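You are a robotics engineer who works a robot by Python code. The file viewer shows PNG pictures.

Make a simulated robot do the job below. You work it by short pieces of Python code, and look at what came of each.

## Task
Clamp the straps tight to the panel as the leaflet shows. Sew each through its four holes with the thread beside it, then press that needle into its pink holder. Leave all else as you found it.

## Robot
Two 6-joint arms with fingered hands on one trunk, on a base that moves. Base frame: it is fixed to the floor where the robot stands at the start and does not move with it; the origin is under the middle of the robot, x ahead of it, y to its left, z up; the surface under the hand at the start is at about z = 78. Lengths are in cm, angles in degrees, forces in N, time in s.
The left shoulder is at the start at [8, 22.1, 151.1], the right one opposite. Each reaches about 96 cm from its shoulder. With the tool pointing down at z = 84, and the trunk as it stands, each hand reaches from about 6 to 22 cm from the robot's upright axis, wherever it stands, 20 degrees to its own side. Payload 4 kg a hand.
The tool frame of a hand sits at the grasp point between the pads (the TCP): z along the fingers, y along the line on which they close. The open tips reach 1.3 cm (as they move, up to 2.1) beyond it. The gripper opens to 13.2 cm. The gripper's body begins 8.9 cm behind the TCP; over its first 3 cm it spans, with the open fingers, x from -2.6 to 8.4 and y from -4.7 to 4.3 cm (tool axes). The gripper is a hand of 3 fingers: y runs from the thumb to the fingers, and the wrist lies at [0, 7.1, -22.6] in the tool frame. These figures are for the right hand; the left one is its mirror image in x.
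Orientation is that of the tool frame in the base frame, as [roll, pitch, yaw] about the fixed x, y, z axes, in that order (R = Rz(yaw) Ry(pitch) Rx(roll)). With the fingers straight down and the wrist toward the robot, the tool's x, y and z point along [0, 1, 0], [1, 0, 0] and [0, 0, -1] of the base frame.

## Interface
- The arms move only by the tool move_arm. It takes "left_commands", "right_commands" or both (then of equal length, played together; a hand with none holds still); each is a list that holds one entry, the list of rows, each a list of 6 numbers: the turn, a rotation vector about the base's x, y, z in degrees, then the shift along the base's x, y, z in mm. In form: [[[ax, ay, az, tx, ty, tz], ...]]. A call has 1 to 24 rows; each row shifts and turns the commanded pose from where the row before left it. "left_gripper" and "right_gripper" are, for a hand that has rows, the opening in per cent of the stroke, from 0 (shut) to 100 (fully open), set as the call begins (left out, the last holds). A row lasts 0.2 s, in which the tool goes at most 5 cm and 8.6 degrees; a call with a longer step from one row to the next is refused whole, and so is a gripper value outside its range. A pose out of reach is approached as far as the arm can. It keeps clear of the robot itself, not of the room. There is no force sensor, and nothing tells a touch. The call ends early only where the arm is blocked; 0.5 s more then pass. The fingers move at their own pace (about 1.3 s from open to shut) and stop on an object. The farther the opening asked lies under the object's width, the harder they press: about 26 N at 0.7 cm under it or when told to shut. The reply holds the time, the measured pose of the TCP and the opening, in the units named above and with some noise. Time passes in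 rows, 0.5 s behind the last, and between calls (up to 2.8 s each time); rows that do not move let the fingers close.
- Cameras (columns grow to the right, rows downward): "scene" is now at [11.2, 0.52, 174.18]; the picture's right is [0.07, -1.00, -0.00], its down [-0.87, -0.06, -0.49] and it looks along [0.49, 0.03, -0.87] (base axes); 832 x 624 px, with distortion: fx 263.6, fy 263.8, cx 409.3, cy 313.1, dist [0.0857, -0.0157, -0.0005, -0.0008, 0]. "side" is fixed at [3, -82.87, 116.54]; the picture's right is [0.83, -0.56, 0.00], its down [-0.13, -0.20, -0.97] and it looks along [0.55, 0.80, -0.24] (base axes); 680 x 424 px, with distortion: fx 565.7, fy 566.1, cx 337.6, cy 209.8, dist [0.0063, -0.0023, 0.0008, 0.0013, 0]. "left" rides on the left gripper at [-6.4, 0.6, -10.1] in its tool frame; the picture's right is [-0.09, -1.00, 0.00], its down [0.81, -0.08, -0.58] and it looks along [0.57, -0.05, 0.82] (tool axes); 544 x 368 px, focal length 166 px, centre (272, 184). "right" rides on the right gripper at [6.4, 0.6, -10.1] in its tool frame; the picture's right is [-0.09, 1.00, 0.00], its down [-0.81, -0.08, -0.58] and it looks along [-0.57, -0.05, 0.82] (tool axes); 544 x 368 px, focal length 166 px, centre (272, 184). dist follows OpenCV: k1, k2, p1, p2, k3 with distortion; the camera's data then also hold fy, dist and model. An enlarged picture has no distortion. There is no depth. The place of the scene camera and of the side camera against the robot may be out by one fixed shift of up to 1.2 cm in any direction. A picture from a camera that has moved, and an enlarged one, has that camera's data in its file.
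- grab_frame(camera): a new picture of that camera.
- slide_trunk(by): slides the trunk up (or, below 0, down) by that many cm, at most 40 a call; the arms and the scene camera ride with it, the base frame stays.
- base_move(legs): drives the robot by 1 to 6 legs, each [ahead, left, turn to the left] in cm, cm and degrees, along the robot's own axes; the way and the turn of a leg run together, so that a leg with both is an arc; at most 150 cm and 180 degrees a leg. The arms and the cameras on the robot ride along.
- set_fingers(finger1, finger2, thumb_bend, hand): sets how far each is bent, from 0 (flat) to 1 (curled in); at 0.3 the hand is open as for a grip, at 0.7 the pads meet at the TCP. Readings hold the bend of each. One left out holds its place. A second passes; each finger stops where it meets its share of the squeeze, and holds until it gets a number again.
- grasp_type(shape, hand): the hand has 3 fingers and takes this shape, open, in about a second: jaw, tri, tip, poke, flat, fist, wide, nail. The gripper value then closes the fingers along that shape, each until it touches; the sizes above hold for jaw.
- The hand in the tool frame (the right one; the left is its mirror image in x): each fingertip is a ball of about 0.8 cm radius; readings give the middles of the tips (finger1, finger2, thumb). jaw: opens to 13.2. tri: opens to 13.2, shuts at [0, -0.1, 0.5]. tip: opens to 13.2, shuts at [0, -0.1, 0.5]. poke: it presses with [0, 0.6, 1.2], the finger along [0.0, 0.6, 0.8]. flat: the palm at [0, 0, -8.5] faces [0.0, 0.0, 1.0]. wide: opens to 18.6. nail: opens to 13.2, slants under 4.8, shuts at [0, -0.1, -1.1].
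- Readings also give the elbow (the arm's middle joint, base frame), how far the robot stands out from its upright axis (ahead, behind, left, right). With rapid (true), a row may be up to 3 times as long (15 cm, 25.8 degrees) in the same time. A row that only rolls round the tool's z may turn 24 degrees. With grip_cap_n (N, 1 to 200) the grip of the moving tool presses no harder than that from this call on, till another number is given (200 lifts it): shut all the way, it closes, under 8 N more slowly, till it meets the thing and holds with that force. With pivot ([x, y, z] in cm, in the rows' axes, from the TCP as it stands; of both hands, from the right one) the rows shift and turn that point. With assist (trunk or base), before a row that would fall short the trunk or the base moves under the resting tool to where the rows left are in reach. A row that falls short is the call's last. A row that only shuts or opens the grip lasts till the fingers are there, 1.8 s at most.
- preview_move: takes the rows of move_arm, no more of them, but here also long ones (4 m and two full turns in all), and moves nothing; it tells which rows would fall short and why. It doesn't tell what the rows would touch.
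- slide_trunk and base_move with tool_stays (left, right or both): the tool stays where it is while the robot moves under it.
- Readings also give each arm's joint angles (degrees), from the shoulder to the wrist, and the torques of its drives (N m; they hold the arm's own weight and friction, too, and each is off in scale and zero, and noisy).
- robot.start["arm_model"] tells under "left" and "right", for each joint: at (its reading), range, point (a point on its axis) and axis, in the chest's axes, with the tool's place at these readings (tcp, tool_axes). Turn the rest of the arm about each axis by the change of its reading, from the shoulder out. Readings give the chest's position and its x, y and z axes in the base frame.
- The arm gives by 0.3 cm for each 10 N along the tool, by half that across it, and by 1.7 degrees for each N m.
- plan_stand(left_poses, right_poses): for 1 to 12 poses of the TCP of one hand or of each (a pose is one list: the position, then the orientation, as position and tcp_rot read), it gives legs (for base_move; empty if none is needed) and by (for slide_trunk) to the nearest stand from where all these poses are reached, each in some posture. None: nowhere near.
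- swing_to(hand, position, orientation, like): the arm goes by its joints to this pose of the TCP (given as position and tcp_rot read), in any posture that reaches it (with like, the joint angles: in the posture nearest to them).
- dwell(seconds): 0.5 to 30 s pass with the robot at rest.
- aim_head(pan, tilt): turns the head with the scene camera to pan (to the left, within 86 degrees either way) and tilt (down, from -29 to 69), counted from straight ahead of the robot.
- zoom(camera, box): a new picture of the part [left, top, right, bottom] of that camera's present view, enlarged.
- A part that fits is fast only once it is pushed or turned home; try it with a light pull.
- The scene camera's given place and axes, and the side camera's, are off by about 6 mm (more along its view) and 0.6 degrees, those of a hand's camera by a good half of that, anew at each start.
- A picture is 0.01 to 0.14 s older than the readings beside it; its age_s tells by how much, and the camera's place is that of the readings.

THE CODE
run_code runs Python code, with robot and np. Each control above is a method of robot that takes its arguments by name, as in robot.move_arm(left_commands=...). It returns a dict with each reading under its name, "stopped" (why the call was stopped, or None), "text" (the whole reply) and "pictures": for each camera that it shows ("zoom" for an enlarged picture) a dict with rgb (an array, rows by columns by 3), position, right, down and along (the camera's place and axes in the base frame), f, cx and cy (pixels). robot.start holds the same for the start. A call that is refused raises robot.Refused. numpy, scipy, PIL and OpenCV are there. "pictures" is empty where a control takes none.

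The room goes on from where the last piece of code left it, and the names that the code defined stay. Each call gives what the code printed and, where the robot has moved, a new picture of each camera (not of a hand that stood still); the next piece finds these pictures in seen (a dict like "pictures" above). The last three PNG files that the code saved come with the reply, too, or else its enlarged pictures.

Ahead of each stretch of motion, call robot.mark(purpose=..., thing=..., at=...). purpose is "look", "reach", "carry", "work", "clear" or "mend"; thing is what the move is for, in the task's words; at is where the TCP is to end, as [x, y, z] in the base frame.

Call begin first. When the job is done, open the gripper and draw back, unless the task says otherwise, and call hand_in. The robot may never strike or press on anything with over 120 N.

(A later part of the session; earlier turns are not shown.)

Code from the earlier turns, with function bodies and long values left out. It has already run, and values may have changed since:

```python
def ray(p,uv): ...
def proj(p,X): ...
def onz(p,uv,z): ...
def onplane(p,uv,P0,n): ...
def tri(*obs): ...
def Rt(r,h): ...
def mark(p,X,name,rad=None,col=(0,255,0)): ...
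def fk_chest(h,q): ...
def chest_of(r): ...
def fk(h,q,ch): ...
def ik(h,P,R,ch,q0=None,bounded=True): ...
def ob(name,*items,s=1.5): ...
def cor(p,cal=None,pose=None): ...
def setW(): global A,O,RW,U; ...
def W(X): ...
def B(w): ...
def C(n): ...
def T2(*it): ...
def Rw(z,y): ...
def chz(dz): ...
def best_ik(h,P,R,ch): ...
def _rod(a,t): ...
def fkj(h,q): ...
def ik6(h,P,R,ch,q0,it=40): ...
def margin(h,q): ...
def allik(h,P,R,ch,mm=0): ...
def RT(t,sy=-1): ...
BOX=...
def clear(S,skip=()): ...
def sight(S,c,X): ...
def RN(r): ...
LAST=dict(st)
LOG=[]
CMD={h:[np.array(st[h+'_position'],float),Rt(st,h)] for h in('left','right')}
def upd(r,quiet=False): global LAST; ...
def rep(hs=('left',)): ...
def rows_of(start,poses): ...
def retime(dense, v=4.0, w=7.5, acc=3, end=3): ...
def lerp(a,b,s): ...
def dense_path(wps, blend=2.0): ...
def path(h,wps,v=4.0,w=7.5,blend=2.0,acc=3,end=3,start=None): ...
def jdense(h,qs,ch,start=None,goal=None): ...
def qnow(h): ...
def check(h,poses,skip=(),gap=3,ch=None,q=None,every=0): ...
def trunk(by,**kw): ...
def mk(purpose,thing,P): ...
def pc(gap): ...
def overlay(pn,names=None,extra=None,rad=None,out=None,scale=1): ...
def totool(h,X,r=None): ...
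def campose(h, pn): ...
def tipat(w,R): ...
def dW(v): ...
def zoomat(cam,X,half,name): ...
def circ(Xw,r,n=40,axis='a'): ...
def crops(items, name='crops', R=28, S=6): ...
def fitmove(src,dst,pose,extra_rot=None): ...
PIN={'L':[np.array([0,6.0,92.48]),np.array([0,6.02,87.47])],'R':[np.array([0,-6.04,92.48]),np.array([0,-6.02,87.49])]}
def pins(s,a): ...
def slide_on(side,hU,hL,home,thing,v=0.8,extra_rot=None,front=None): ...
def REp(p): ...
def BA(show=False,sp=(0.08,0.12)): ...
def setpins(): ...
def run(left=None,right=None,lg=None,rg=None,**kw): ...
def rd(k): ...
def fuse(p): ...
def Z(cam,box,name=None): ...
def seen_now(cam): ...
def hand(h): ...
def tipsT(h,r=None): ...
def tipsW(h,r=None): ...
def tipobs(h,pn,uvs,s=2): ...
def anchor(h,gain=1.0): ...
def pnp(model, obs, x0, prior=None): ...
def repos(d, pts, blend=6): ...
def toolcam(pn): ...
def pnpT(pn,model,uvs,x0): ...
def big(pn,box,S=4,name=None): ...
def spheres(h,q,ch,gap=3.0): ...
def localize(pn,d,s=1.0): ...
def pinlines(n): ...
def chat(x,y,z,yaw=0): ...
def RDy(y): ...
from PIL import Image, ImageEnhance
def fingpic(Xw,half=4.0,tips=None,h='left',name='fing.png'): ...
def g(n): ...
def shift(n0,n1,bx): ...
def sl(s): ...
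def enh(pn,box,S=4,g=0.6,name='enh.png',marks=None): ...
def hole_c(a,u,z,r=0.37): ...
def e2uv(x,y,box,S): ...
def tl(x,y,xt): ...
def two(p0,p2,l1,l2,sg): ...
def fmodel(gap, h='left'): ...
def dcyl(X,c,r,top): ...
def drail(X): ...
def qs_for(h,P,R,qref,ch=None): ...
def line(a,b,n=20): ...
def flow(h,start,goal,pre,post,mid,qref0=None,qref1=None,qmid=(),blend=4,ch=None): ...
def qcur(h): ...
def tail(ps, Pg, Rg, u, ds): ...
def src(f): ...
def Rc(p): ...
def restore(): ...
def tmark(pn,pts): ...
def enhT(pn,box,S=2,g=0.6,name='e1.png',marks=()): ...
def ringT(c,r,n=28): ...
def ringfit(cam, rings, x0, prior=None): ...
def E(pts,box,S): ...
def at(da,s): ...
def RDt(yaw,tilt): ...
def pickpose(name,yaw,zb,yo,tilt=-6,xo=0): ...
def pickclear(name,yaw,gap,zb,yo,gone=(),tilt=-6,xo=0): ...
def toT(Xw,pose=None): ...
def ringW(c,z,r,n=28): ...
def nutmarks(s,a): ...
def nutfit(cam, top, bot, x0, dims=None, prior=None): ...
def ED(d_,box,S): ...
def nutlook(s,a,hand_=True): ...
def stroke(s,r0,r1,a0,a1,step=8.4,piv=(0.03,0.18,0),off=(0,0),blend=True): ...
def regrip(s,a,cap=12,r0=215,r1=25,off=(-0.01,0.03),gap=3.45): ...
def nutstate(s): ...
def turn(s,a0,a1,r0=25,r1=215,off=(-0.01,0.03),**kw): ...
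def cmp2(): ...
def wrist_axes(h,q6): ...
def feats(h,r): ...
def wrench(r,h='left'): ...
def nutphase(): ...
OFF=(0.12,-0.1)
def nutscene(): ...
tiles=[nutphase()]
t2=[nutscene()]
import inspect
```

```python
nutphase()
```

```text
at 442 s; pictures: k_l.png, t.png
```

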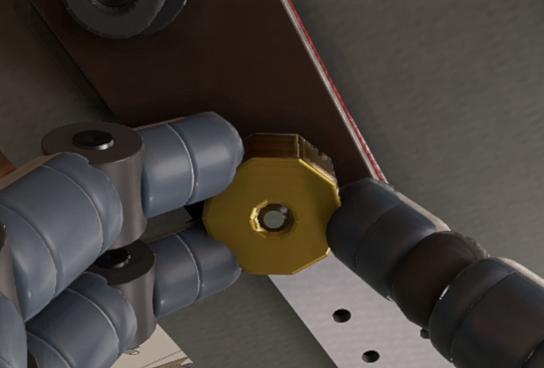

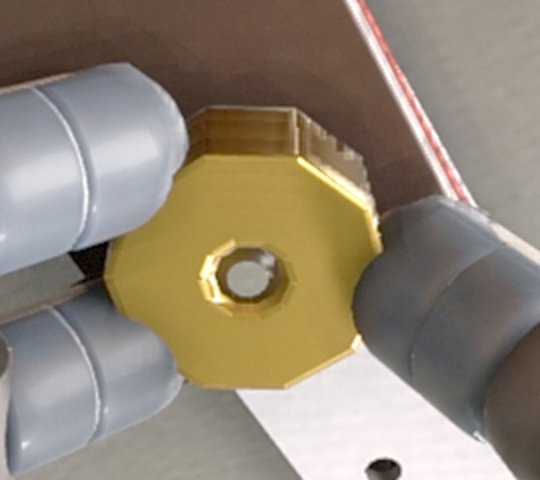

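```python
for l in LOG[-14:]:
    R=Rt(l,'left'); y=RW.T@R[:,1]
    print(l['t'], round(np.degrees(np.arctan2(y[2],y[1]))%360,1), W(l['left_position']).round(2), l['left_finger_gap'], wrench(l)[0], l['left_fingertips'])
import os
print(sorted([(os.path.getmtime(f),f) for f in os.listdir('.') if f.endswith('.png')])[-12:])
```

```text
413.7 24.0 [-3.66 -6.21 92.75] 2.07 [-0.8  -0.01] [[-1.23, 1.39, 0.56], [1.26, 1.78, 0.46], [0.05, -2.02, 0.43]]
416.6 117.3 [-3.55 -6.17 92.25] 1.96 [9.48 0.09] [[-1.21, 1.34, 0.36], [1.18, 1.57, 0.53], [0.03, -1.98, 0.42]]
419.7 218.2 [-3.57 -5.76 92.6 ] 1.93 [11.51  0.04] [[-1.27, 1.46, 0.53], [1.31, 1.72, 0.52], [0.05, -1.74, 0.3]]
424.3 24.1 [-3.67 -6.13 92.56] 3.41 [ 0.16 -0.04] [[-1.18, 2.47, 0.51], [1.19, 2.49, 0.47], [0.04, -2.57, 0.46]]
425.5 24.1 [-3.64 -6.15 92.56] 1.8 [ 0.2  -0.02] [[-1.12, 1.38, 0.45], [1.18, 1.64, 0.48], [-0.03, -1.95, 0.35]]
428.8 130.3 [-3.73 -5.92 92.47] 1.8 [6.32 0.11] [[-1.12, 1.38, 0.45], [1.23, 1.65, 0.43], [0.0, -1.79, 0.35]]
430.5 180.0 [-3.55 -6.01 92.46] 1.84 [6.71 0.22] [[-1.12, 1.38, 0.45], [1.23, 1.65, 0.43], [-0.01, -1.68, 0.37]]
432.1 218.1 [-3.55 -5.78 92.62] 1.84 [4.71 0.23] [[-1.29, 1.44, 0.52], [1.2, 1.72, 0.5], [-0.01, -1.68, 0.37]]
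435.4 118.3 [-3.71 -5.88 92.41] 3.44 [-0.08 -0.04] [[-1.21, 2.52, 0.53], [1.26, 2.55, 0.54], [0.04, -2.65, 0.38]]
436.7 118.5 [-3.56 -5.97 92.29] 1.86 [ 0.5  -0.03] [[-1.2, 1.61, 0.49], [1.09, 1.52, 0.5], [0.02, -1.63, 0.25]]
438.1 142.9 [-3.58 -5.87 92.34] 1.82 [-0.34  0.24] [[-1.2, 1.61, 0.49], [1.09, 1.52, 0.5], [0.05, -1.64, 0.36]]
439.4 167.6 [-3.65 -5.92 92.58] 1.82 [0.98 0.27] [[-1.2, 1.61, 0.49], [1.09, 1.52, 0.5], [0.05, -1.64, 0.36]]
440.6 192.5 [-3.64 -5.88 92.76] 1.82 [0.07 0.37] [[-1.2, 1.61, 0.49], [1.09, 1.52, 0.5], [0.05, -1.64, 0.36]]
441.9 215.5 [-3.64 -5.87 92.75] 1.82 [-3.01  0.41] [[-1.2, 1.61, 0.49], [1.17, 1.5, 0.49], [0.05, -1.64, 0.36]]
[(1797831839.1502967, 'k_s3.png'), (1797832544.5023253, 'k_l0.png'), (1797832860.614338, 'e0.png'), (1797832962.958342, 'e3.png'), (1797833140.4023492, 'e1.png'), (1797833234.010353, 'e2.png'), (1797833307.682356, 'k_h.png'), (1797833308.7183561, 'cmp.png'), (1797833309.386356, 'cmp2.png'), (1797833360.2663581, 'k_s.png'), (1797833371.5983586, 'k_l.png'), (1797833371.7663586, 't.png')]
at 442 s; pictures: none, as the robot has not moved
```

View /workspace/cmp2.png

```text
The path /workspace/cmp2.png does not exist. Please provide a valid path.
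```

```python
print(os.getcwd())
a=Image.open('cmp2.png').copy(); b=Image.open('t.png').copy(); print(a.size,b.size)
im=Image.new('RGB',(a.size[0]+b.size[0],max(a.size[1],b.size[1]))); im.paste(a,(0,0)); im.paste(b,(a.size[0],0)); im.save('cmp3.png')
```

```text
/workdir/runs/start0
(1080, 960) (540, 480)
at 442 s; pictures: cmp3.png
```

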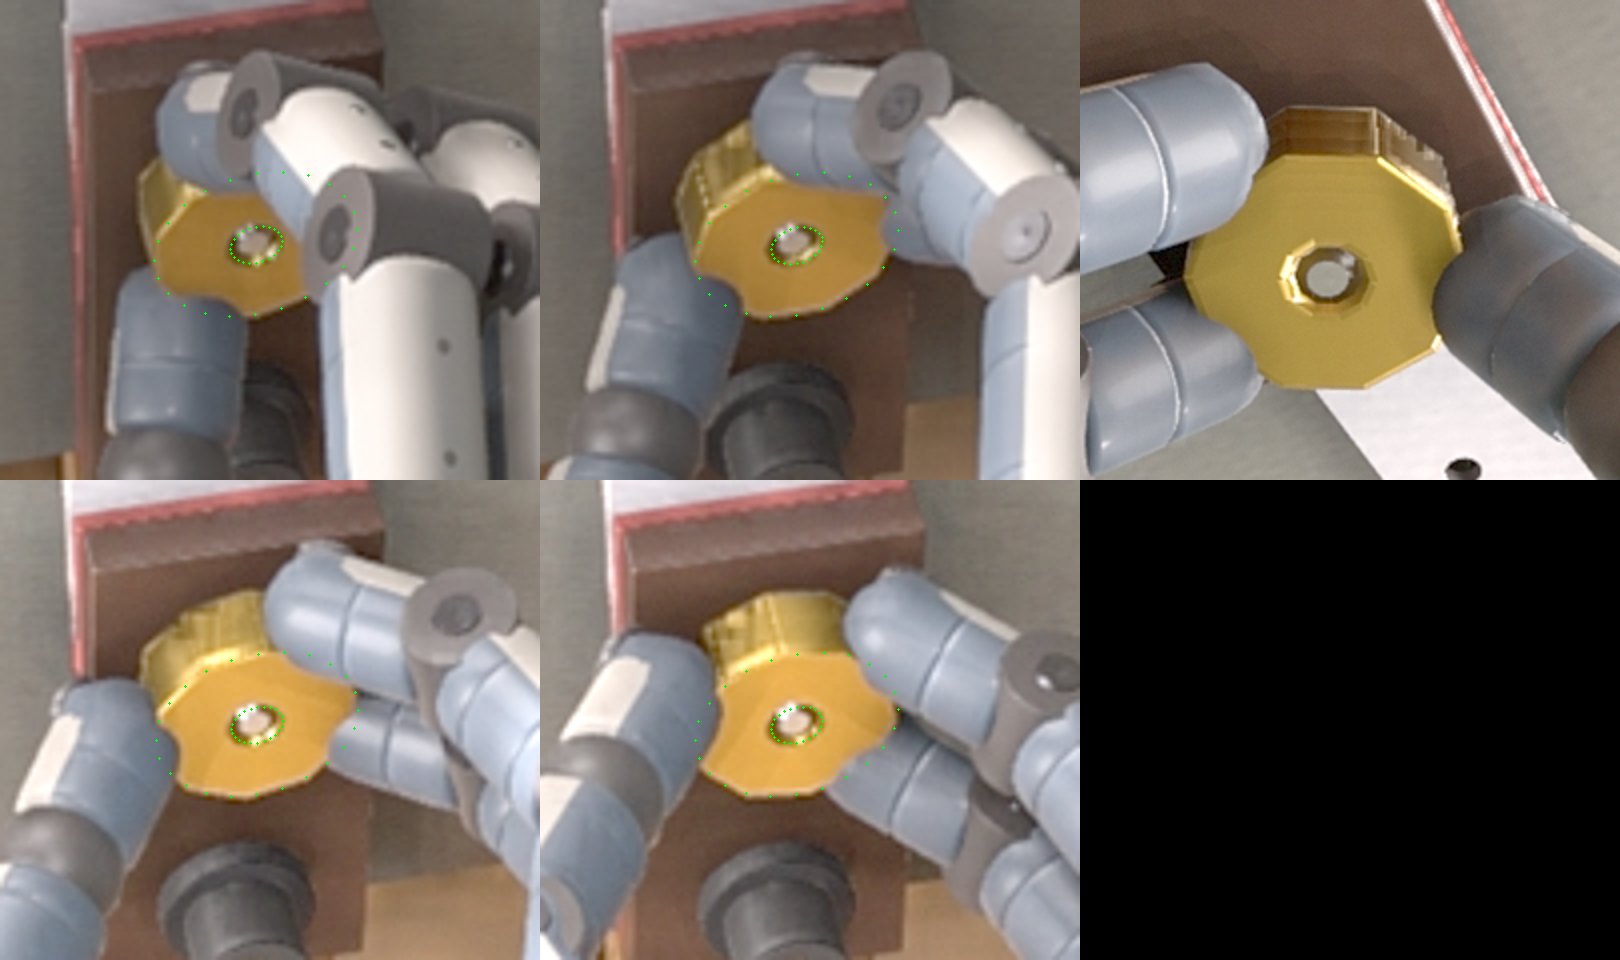

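```python
a=Image.open('cmp.png').copy(); b=Image.open('t.png').copy(); print(a.size,b.size)
im=Image.new('RGB',(a.size[0]+b.size[0],max(a.size[1],b.size[1]))); im.paste(a,(0,0)); im.paste(b,(a.size[0],a.size[1]-b.size[1])); im.save('cmp3.png')
```

```text
(1080, 960) (540, 480)
at 442 s; pictures: cmp3.png
```

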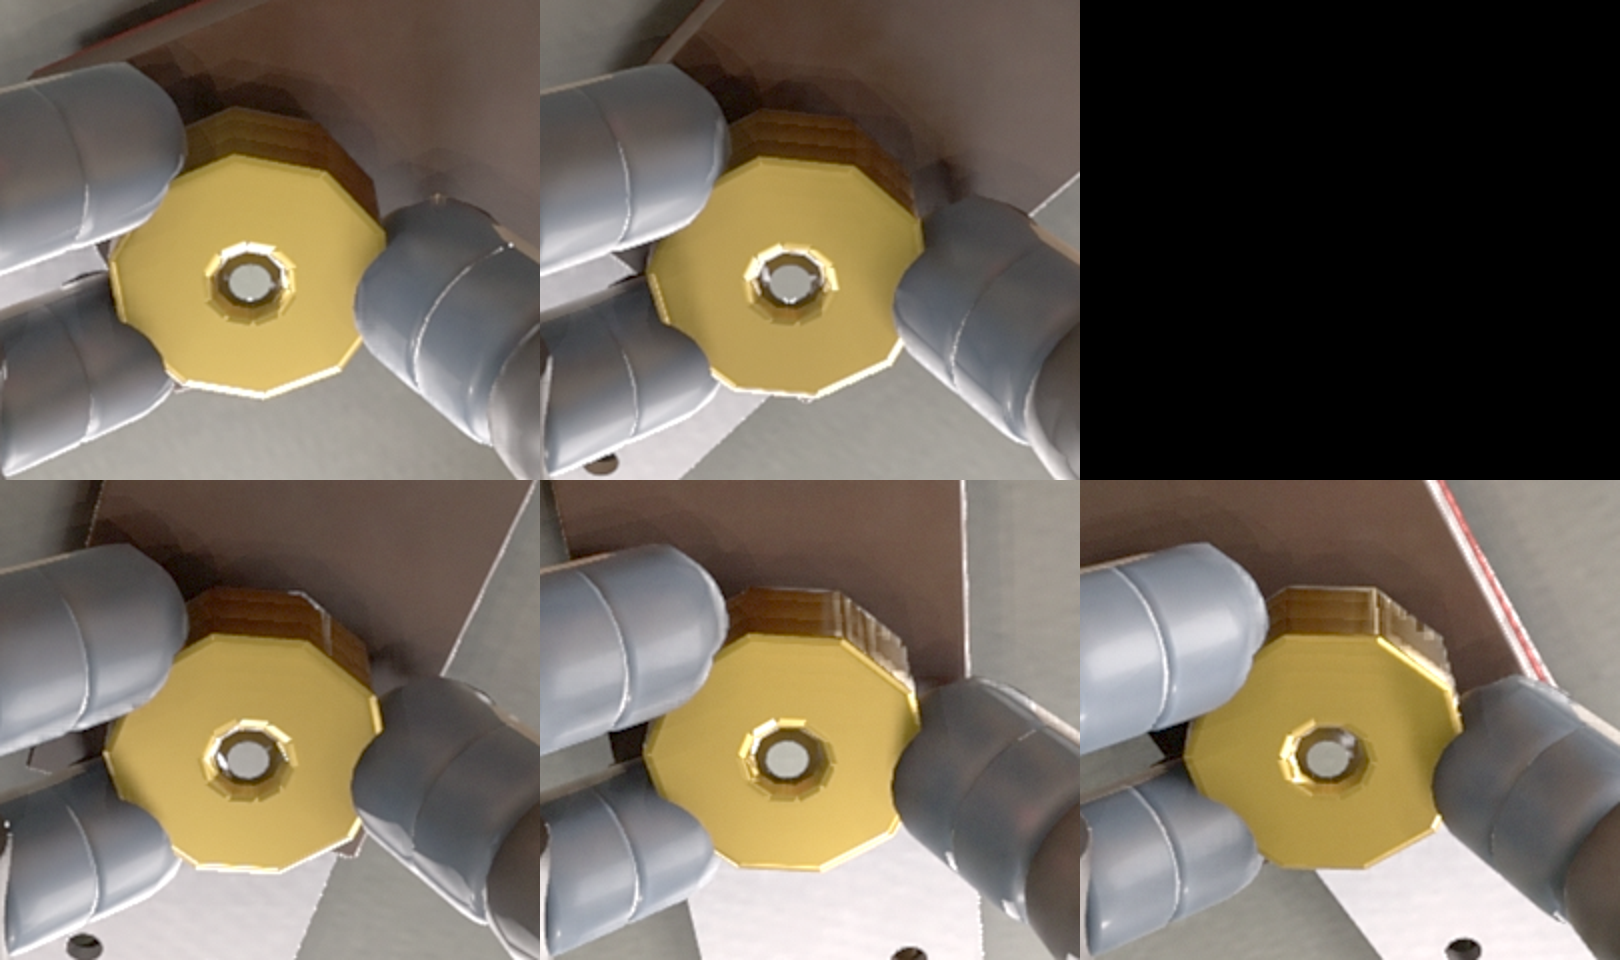

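```python
Z('side',[560,105,680,180],'z1'); Z('side',[490,140,640,234],'z2'); Z('scene',[420,120,495,176],'z3')
```

```text
at 442 s; pictures: z1.png, z2.png, z3.png
```

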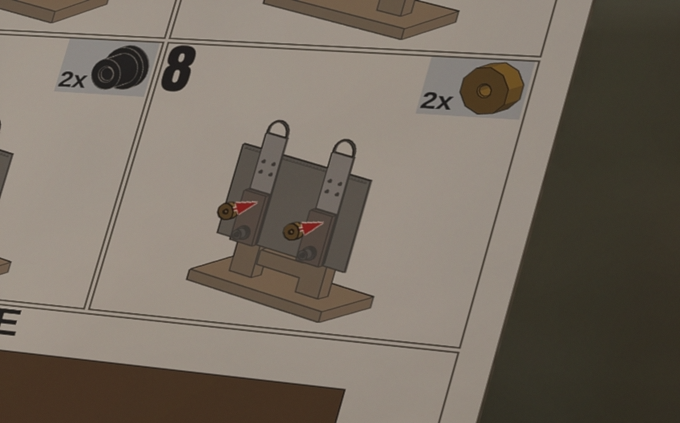

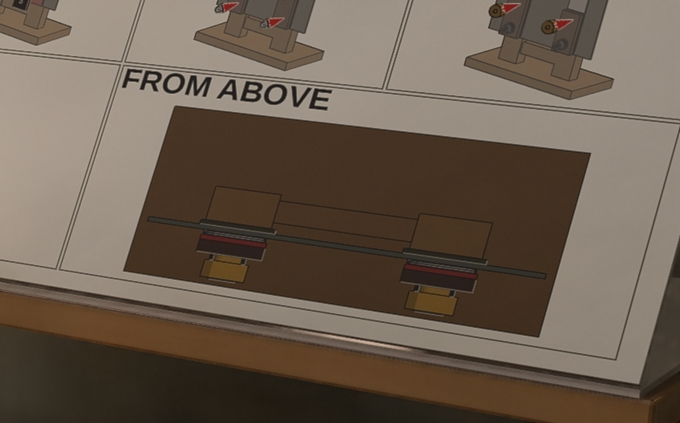

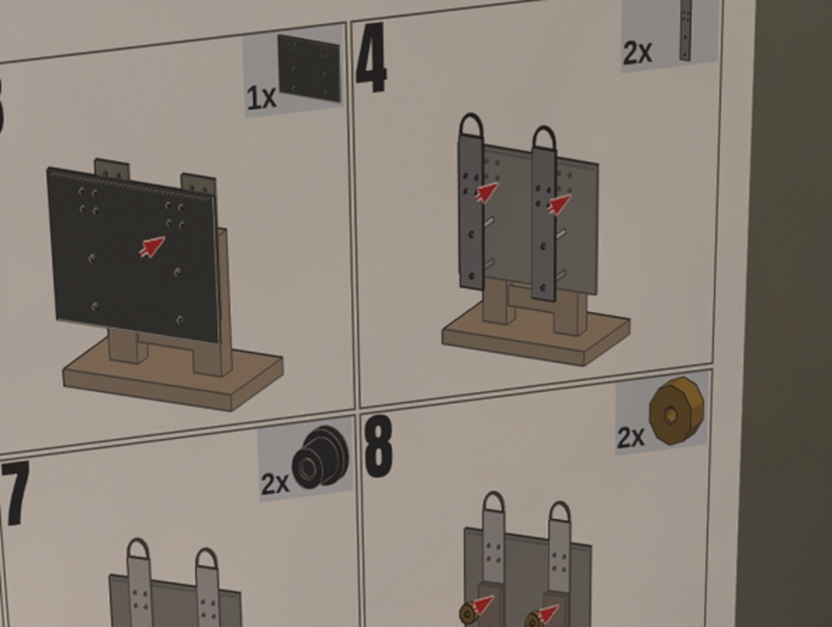

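```python
BOX.pop('nuts',None)
for r1 in (216,235,250,270):
    ps=stroke('R',216,r1+0.1,-3.675,-3.67,off=OFF)
    print(r1); check('left',ps,skip=('redR','gR','pan','postR'),gap=1.8)
```

```text
216
left 2 rows; ikerr 0.0 joint margin (np.float64(24.5), 0, array([ -36.,   23.,   52., -113.,  -90.,  -13.])) max step 2 end q [ -36.   23.   52. -113.  -90.  -13.] 
   clear [(1.2, 'sR', 'tip', 0), (4.3, 'table', 'wrist', 0), (6.1, 'redL', 'finger', 0)]
235
left 4 rows; ikerr 0.0 joint margin (np.float64(25.0), 0, array([ -36.,   23.,   52., -115.,  -90.,  -15.])) max step 4 end q [ -35.   21.   51. -125.  -87.  -25.] 
   clear [(0.4, 'sR', 'tip', 3), (2.7, 'table', 'wrist', 3), (5.6, 'spoolR', 'finger', 2)]
250
left 6 rows; ikerr 0.0 joint margin (np.float64(25.0), 0, array([ -36.,   23.,   52., -115.,  -90.,  -15.])) max step 4 end q [ -34.   20.   52. -134.  -81.  -34.] 
   clear [(0.2, 'sR', 'tip', 5), (1.9, 'table', 'wrist', 5), (5.5, 'spoolR', 'finger', 3)]
270
left 8 rows; ikerr 0.0 joint margin (np.float64(19.3), 7, array([ -32.,   16.,   56., -145.,  -71.,  -46.])) max step 5 end q [ -32.   16.   56. -145.  -71.  -46.] 
   clear [(0.0, 'sR', 'tip', 6), (1.5, 'table', 'wrist', 6), (5.6, 'spoolR', 'finger', 2)]
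at 442 s; pictures: none, as the robot has not moved
```

```python
mk('work','right brass nut',CMD['left'][0])
regrip('R',-3.68,26,216,125,OFF); rep(); print(wrench(LAST),LAST['left_fingertips'])
PH=[nutphase()]
turn('R',-3.68,-3.68,125,165,off=OFF); print(wrench(LAST))
PH.append(nutphase())
def strip(ims,name='cmp.png'):
    w,h=ims[0].size; n=len(ims); c=min(n,3); r=-(-n//c)
    im=Image.new('RGB',(w*c,h*r))
    for i,x in enumerate(ims): im.paste(x,((i%c)*w,(i//c)*h))
    im.save(name)
strip(PH)
```

```text
left t 446.3 W [-3.58  -5.821 92.38 ] meas-cmd [0.1   0.02  0.149] [0.1 0.5 0.1] gap 1.93 q [-35.  16.  79. -56. -80.  35.]
(array([ 0.58, -0.01]), array([-0.26,  0.13,  0.03])) [[-1.16, 1.6, 0.44], [1.2, 1.62, 0.49], [-0.02, -1.66, 0.3]]
left t 448.1 W [-3.498 -5.821 92.88 ] meas-cmd [ 0.182 -0.067  0.56 ] [-0.6  0.   0.2] gap 1.94 q [-37.  20.  67. -80. -90.  15.]
[[-1.25, 1.82, 0.57], [1.15, 1.27, 0.36], [-0.02, -1.66, 0.3]] [1.99, 10.54, 0.77, 5.64, 0.33, 0.43, -0.93]
(array([-8.02,  0.29]), array([-0.  , -1.85, -0.26]))
at 448 s; pictures: scene, left, side, k_l.png, t.png, cmp.png
```

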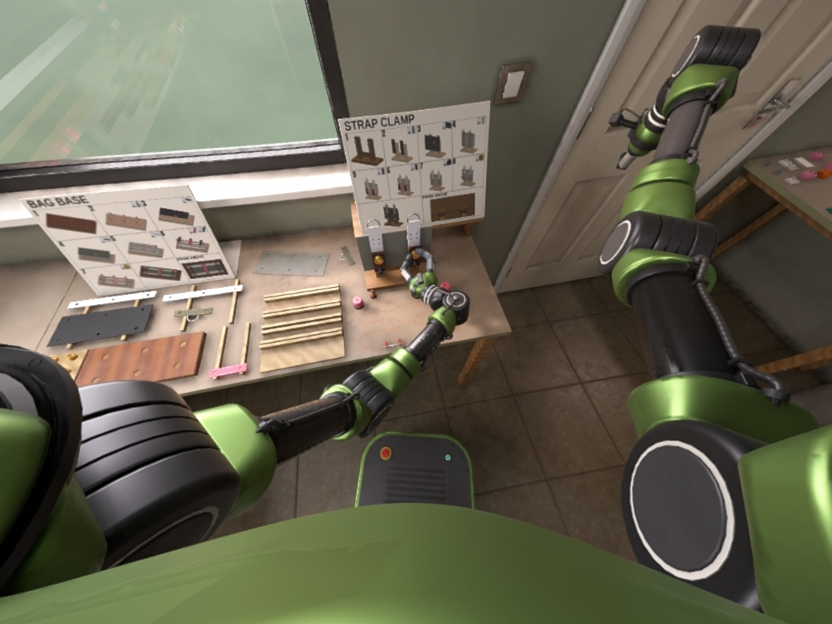

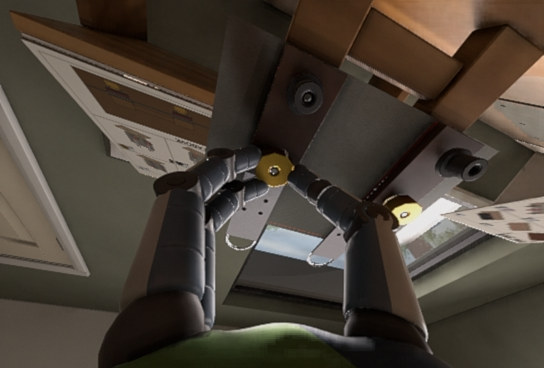

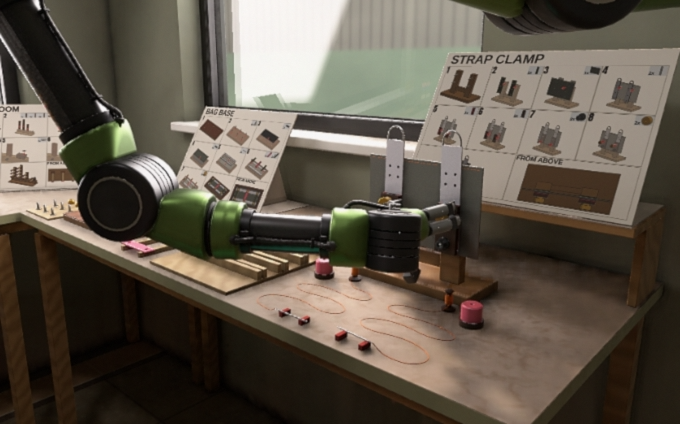

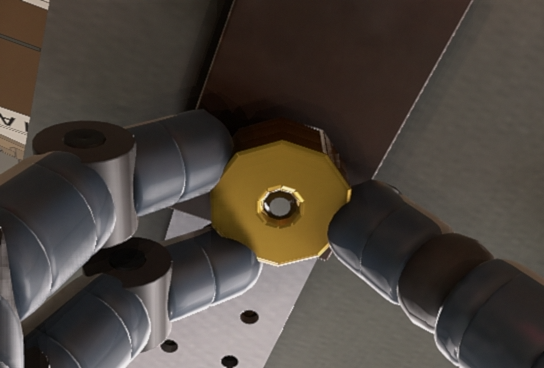

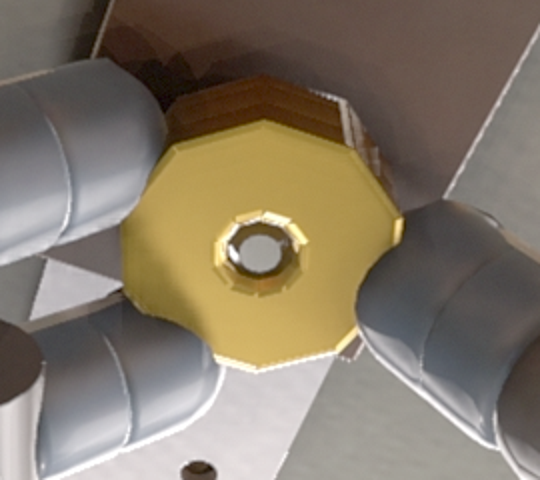

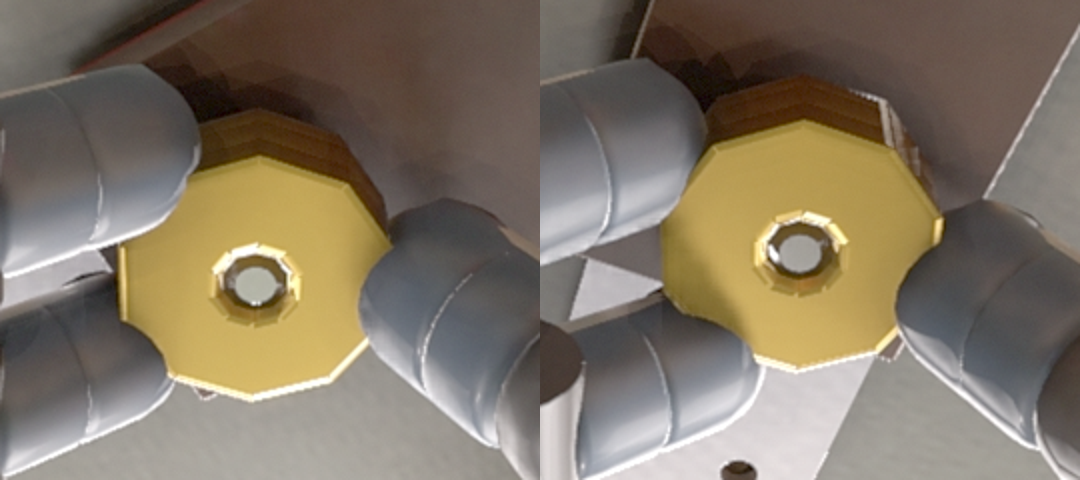

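```python
OFFL=(-0.06,-0.03)
piv=np.array([0.03,0.18,0])
def npose(s,a,r,off): return (B([a,PIN[s][0][1]+off[0],PIN[s][0][2]+off[1]])-RN(r)@piv,RN(r))
p0=npose('R',-3.7,165,OFF)
wps=[npose('R',-6.6,165,OFF),npose('L',-6.6,80,OFFL),npose('L',-3.68,80,OFFL)]
ps=path('left',wps,v=3.0,w=8,blend=1.0,acc=2,end=4)
check('left',ps,skip=('redR','gR','pan','postR','redL','gL','postL'),gap=3.8,every=2)
print([W(p[0]).round(1) for p in ps])
ps2=stroke('L',80,215,-3.68,-3.68,off=OFFL)
```

```text
0 [-5.1 -5.8 92.3] [-38.  19.  67. -80. -91.  15.] [(1.1, 'sR', 'tip'), (5.5, 'table', 'cam')]
   2 [-6.6 -4.  92.3] [-38.  14.  77. -73. -89.  20.] [(1.8, 'sR', 'tip'), (6.2, 'table', 'cam')]
   4 [-6.6 -2.  92.3] [-36.  10.  85. -63. -84.  27.] [(1.7, 'sR', 'tip'), (5.2, 'sL', 'tip')]
   6 [-6.6  0.1 92.3] [-33.   6.  92. -54. -79.  33.] [(2.6, 'sR', 'tip'), (4.3, 'sL', 'tip')]
   8 [-6.6  2.1 92.3] [-29.   2.  98. -44. -72.  38.] [(3.8, 'sL', 'tip'), (4.1, 'sR', 'tip')]
   10 [-6.6  4.1 92.3] [-25.  -1. 103. -34. -63.  42.] [(3.7, 'sL', 'tip'), (6.5, 'sR', 'tip')]
   12 [-5.8  5.9 92.3] [-20.  -3. 104. -24. -56.  43.] [(2.9, 'sL', 'tip'), (6.2, 'spoolL', 'finger')]
   14 [-3.7  5.9 92.3] [-18.  -1. 102. -22. -55.  42.] [(0.8, 'sL', 'tip'), (5.7, 'spoolL', 'finger')]
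left 15 rows; ikerr 0.0 joint margin (np.float64(24.0), 1, array([-39.,  16.,  73., -77., -91.,  17.])) max step 6 end q [-18.  -1. 102. -22. -55.  42.] 
   clear [(0.8, 'sL', 'tip', 14), (1.1, 'sR', 'tip', 0), (5.5, 'table', 'cam', 0), (5.7, 'spoolL', 'finger', 14)]
[array([-5.1, -5.8, 92.3]), array([-6.6, -5.1, 92.3]), array([-6.6, -4. , 92.3]), array([-6.6, -3. , 92.3]), array([-6.6, -2. , 92.3]), array([-6.6, -1. , 92.3]), array([-6.6,  0.1, 92.3]), array([-6.6,  1.1, 92.3]), array([-6.6,  2.1, 92.3]), array([-6.6,  3.1, 92.3]), array([-6.6,  4.1, 92.3]), array([-6.6,  5.2, 92.3]), array([-5.8,  5.9, 92.3]), array([-4.4,  5.9, 92.3]), array([-3.7,  5.9, 92.3])]
at 448 s; pictures: none, as the robot has not moved
```

```python
mk('reach','left brass nut',ps[-1][0])
run(left=[tuple(CMD['left'])]+ps,lg=pc(3.55)); rep()
run(left=[ps[-1]],lg=0,grip_cap_n=26); rep(); print(wrench(LAST),LAST['left_fingertips'])
PH=[nutphase()]
turn('L',-3.68,-3.67,80,150,off=OFFL); print(wrench(LAST))
PH.append(nutphase()); strip(PH)
```

```text
left t 452.7 W [-3.569  5.884 92.62 ] meas-cmd [0.111 0.021 0.342] [ 0.   0.1 -0.2] gap 3.51 q [-18.  -1. 103. -22. -55.  41.]
left t 454.0 W [-3.521  5.872 92.59 ] meas-cmd [0.159 0.009 0.312] [ 0.   0.1 -0.2] gap 1.85 q [-18.  -1. 103. -22. -55.  41.]
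(array([ 0.49, -0.  ]), array([-0.02,  0.11,  0.03])) [[-1.26, 1.32, 0.49], [1.25, 1.61, 0.48], [-0.03, -1.87, 0.28]]
left t 457.2 W [-3.587  6.022 92.44 ] meas-cmd [ 0.083 -0.043  0.106] [-0.9  0.6 -0. ] gap 1.86 q [-26.   5.  90. -69. -79.  14.]
[[-1.17, 1.36, 0.47], [1.2, 1.51, 0.45], [-0.03, -1.87, 0.28]] [6.29, 10.37, 0.83, 10.58, -2.44, -0.15, 0.15]
(array([5.17, 0.5 ]), array([0.04, 1.19, 0.86]))
at 457 s; pictures: scene, left, side, k_l.png, t.png, cmp.png
```

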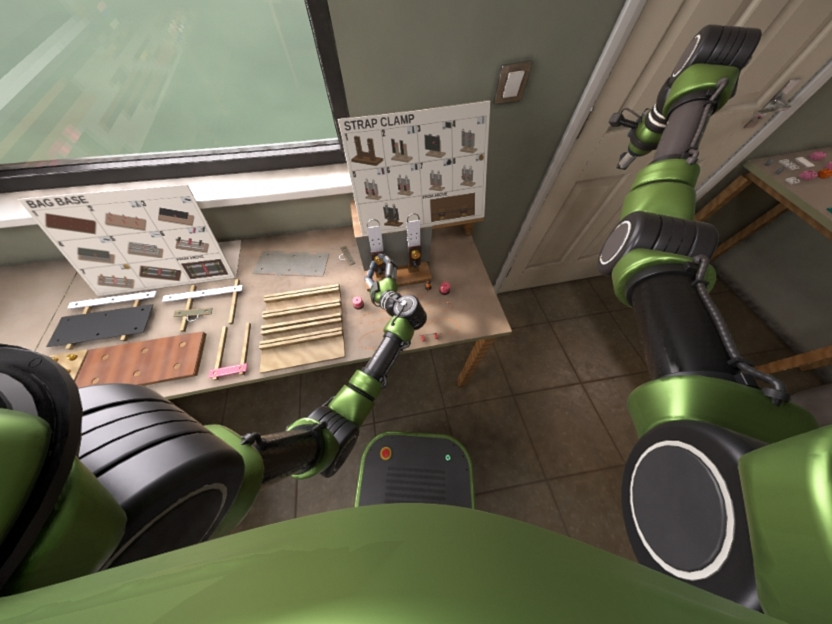

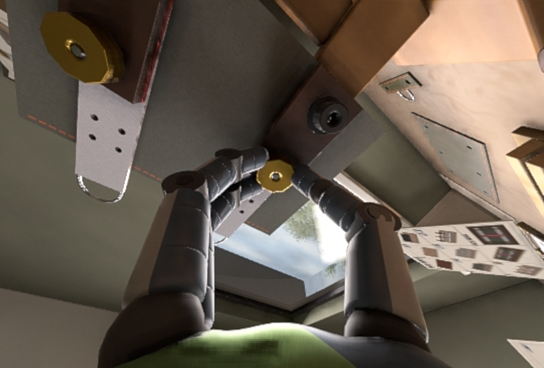

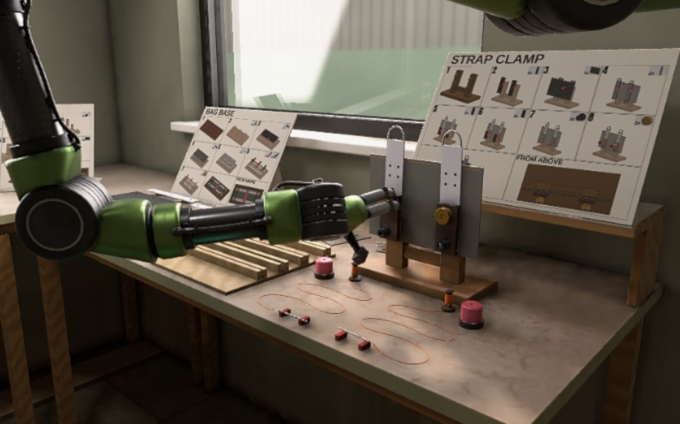

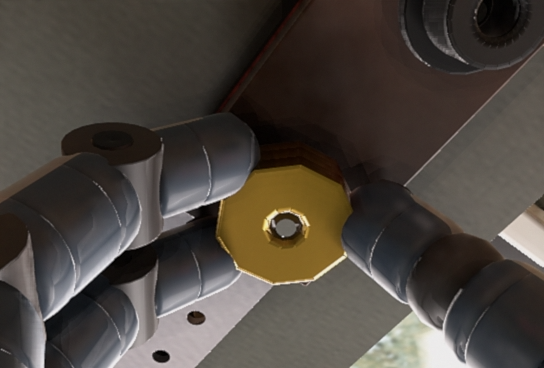

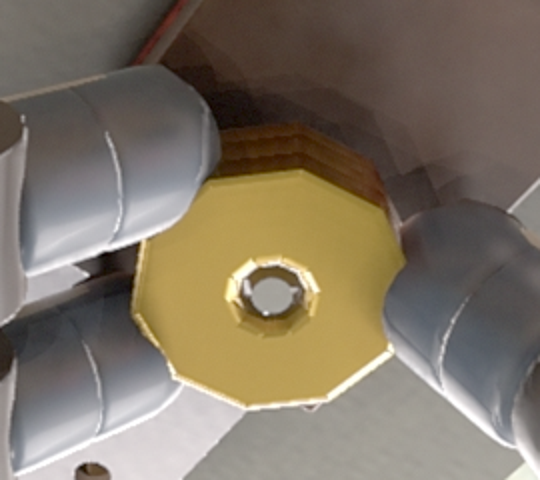

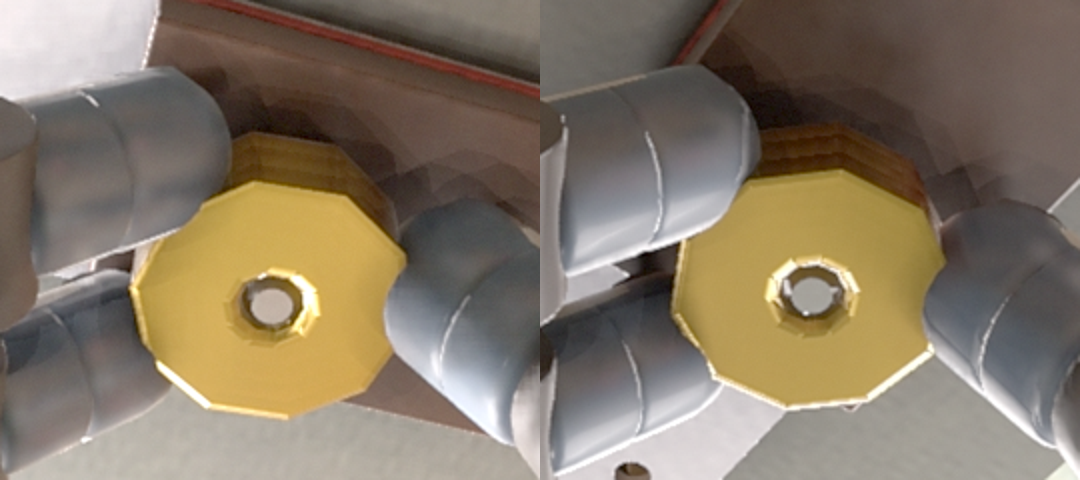

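```python
turn('L',-3.67,-3.67,150,175,off=OFFL); print(wrench(LAST))
PH.append(nutphase()); strip(PH)
```

```text
left t 458.4 W [-3.497  6.01  92.93 ] meas-cmd [ 0.173 -0.09   0.526] [-0.3  0.2 -0.1] gap 1.83 q [-27.   6.  84. -86. -81.   3.]
[[-1.21, 1.79, 0.59], [1.17, 1.12, 0.34], [0.01, -1.87, 0.28]] [5.29, 5.9, 0.7, 6.3, -0.54, -0.4, -0.57]
(array([-4.17,  0.31]), array([ 0.51, -0.96,  0.02]))
at 458 s; pictures: scene, left, side, k_l.png, t.png, cmp.png
```

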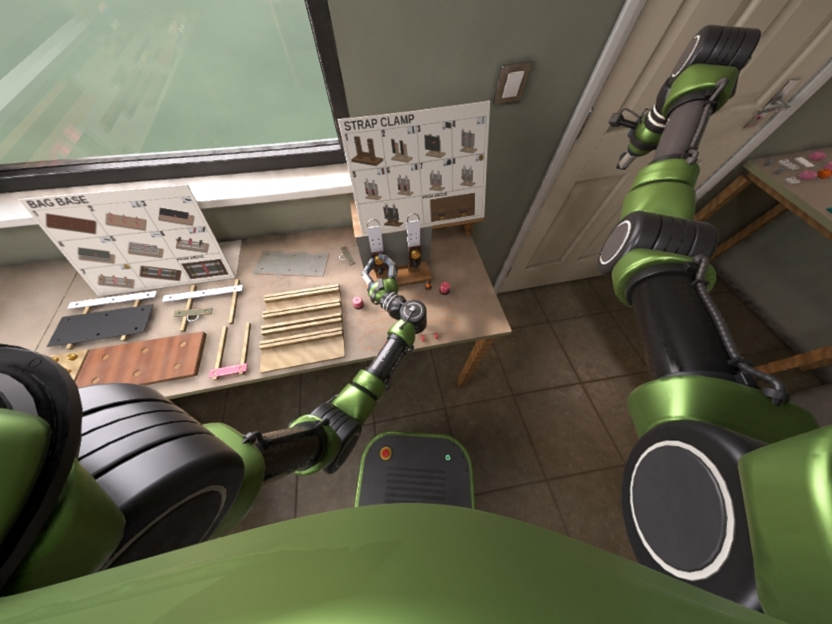

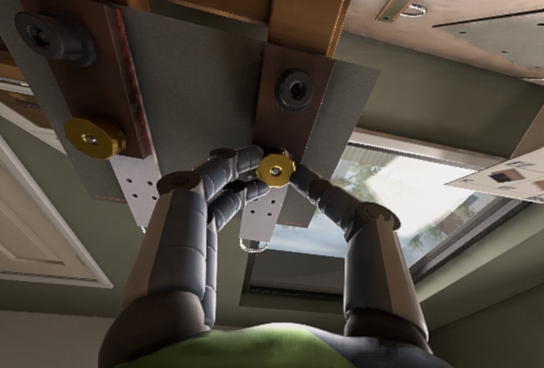

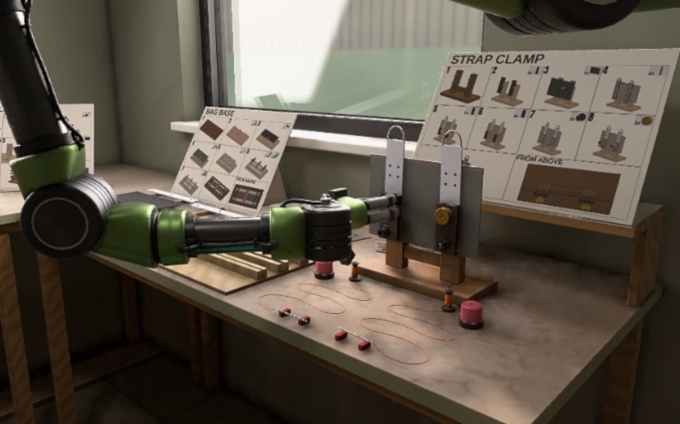

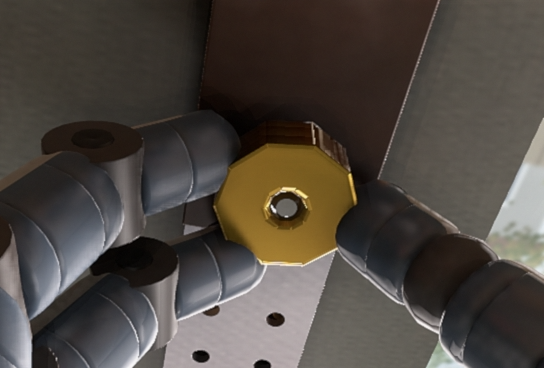

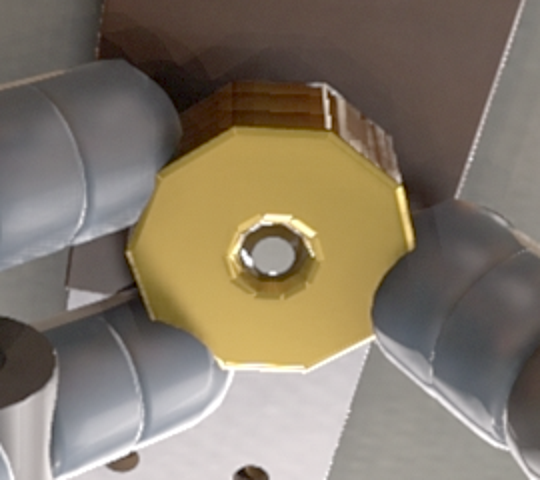

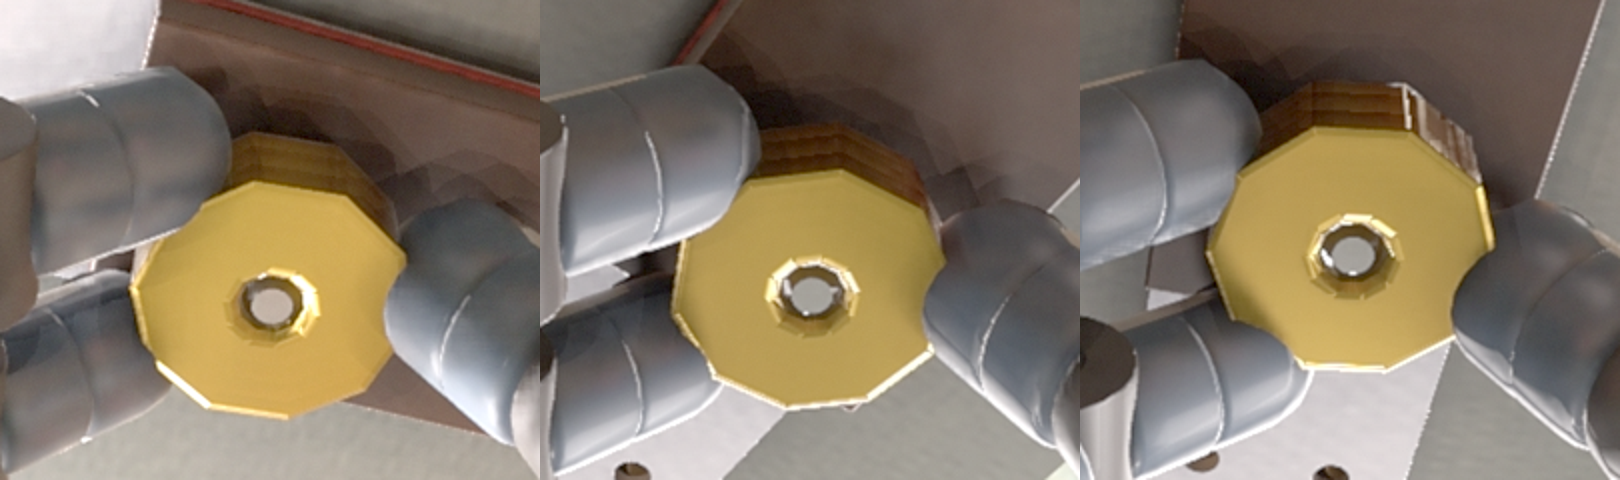

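```python
Z('side',[250,270,440,388],'s1'); Z('side',[320,310,400,360],'s2'); Z('side',[265,290,345,340],'s3')
```

```text
at 458 s; pictures: s1.png, s2.png, s3.png
```

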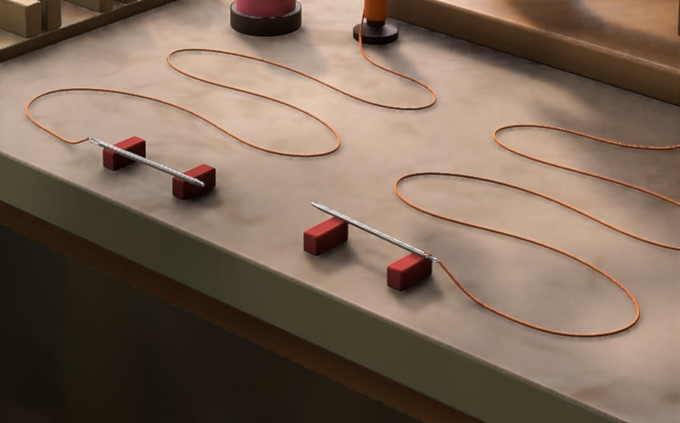

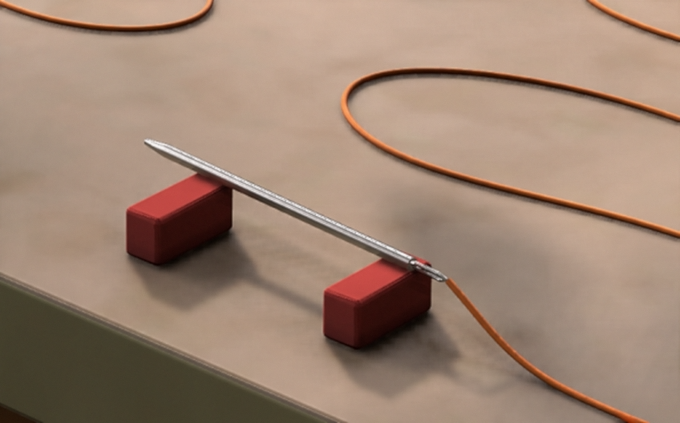

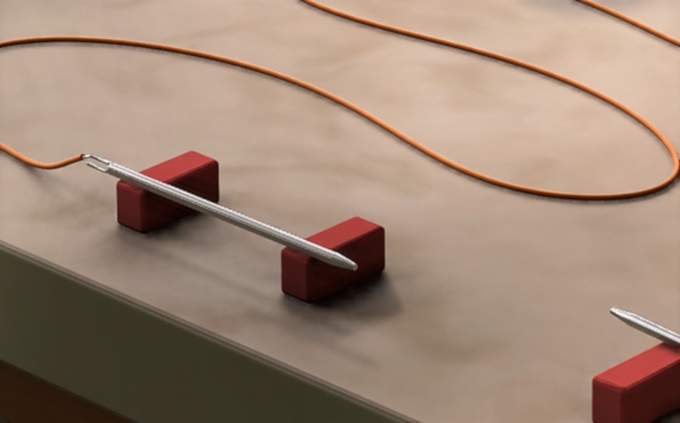

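```python
Z('side',[365,115,495,196],'s4'); Z('side',[420,275,510,331],'s5'); Z('scene',[350,205,440,272],'s6')
```

```text
at 458 s; pictures: s4.png, s5.png, s6.png
```

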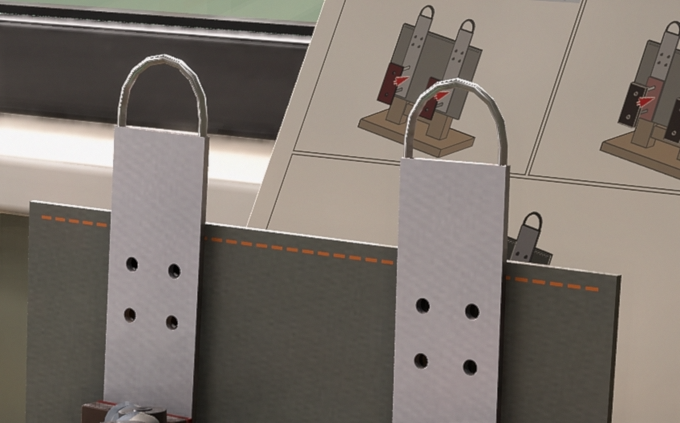

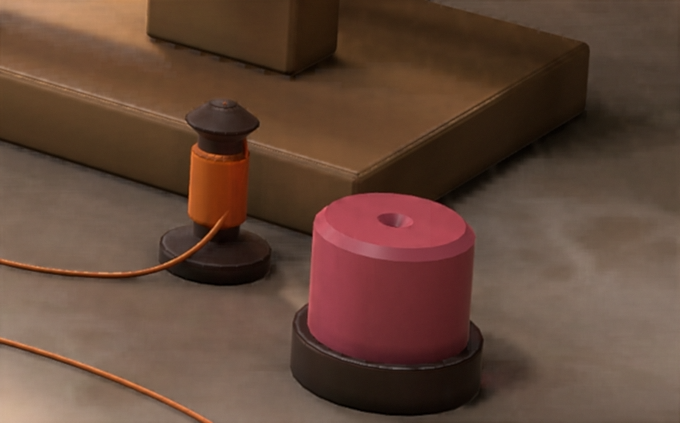

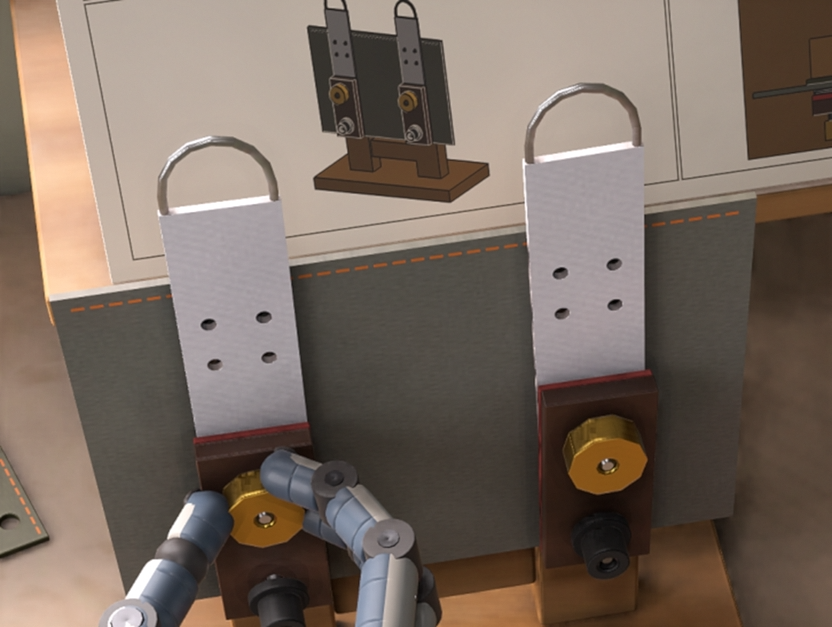

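```python
Z('side',[325,318,381,353],'nR_s'); Z('scene',[412,324,448,351],'nR_h'); Z('side',[270,298,326,333],'nL_s'); Z('scene',[376,331,412,358],'nL_h')
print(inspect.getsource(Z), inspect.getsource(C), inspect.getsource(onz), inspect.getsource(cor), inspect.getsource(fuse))
import shutil
for a,b in (('nR_s','o1'),('nR_h','o2'),('nL_h','o3')): Image.open(a+'.png').save(b+'.png')
```

```text
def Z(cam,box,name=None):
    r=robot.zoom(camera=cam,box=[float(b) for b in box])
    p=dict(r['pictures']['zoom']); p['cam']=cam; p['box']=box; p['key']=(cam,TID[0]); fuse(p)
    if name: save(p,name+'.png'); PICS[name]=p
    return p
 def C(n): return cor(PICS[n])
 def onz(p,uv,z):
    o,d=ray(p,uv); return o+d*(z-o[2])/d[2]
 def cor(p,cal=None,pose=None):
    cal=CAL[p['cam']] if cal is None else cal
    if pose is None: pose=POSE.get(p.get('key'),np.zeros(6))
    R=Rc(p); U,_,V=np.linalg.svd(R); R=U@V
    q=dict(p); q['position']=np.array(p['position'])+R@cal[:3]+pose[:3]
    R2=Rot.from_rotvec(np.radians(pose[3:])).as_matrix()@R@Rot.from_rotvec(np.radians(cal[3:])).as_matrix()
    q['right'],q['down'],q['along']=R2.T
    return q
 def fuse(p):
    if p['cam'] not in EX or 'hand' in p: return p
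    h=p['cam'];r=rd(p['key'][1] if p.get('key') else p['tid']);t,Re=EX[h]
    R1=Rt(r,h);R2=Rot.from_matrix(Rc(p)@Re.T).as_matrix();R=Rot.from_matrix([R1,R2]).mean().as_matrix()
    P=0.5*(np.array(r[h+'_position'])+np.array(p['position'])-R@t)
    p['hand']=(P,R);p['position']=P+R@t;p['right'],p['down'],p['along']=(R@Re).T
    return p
at 458 s; pictures: o1.png, o2.png, o3.png
```

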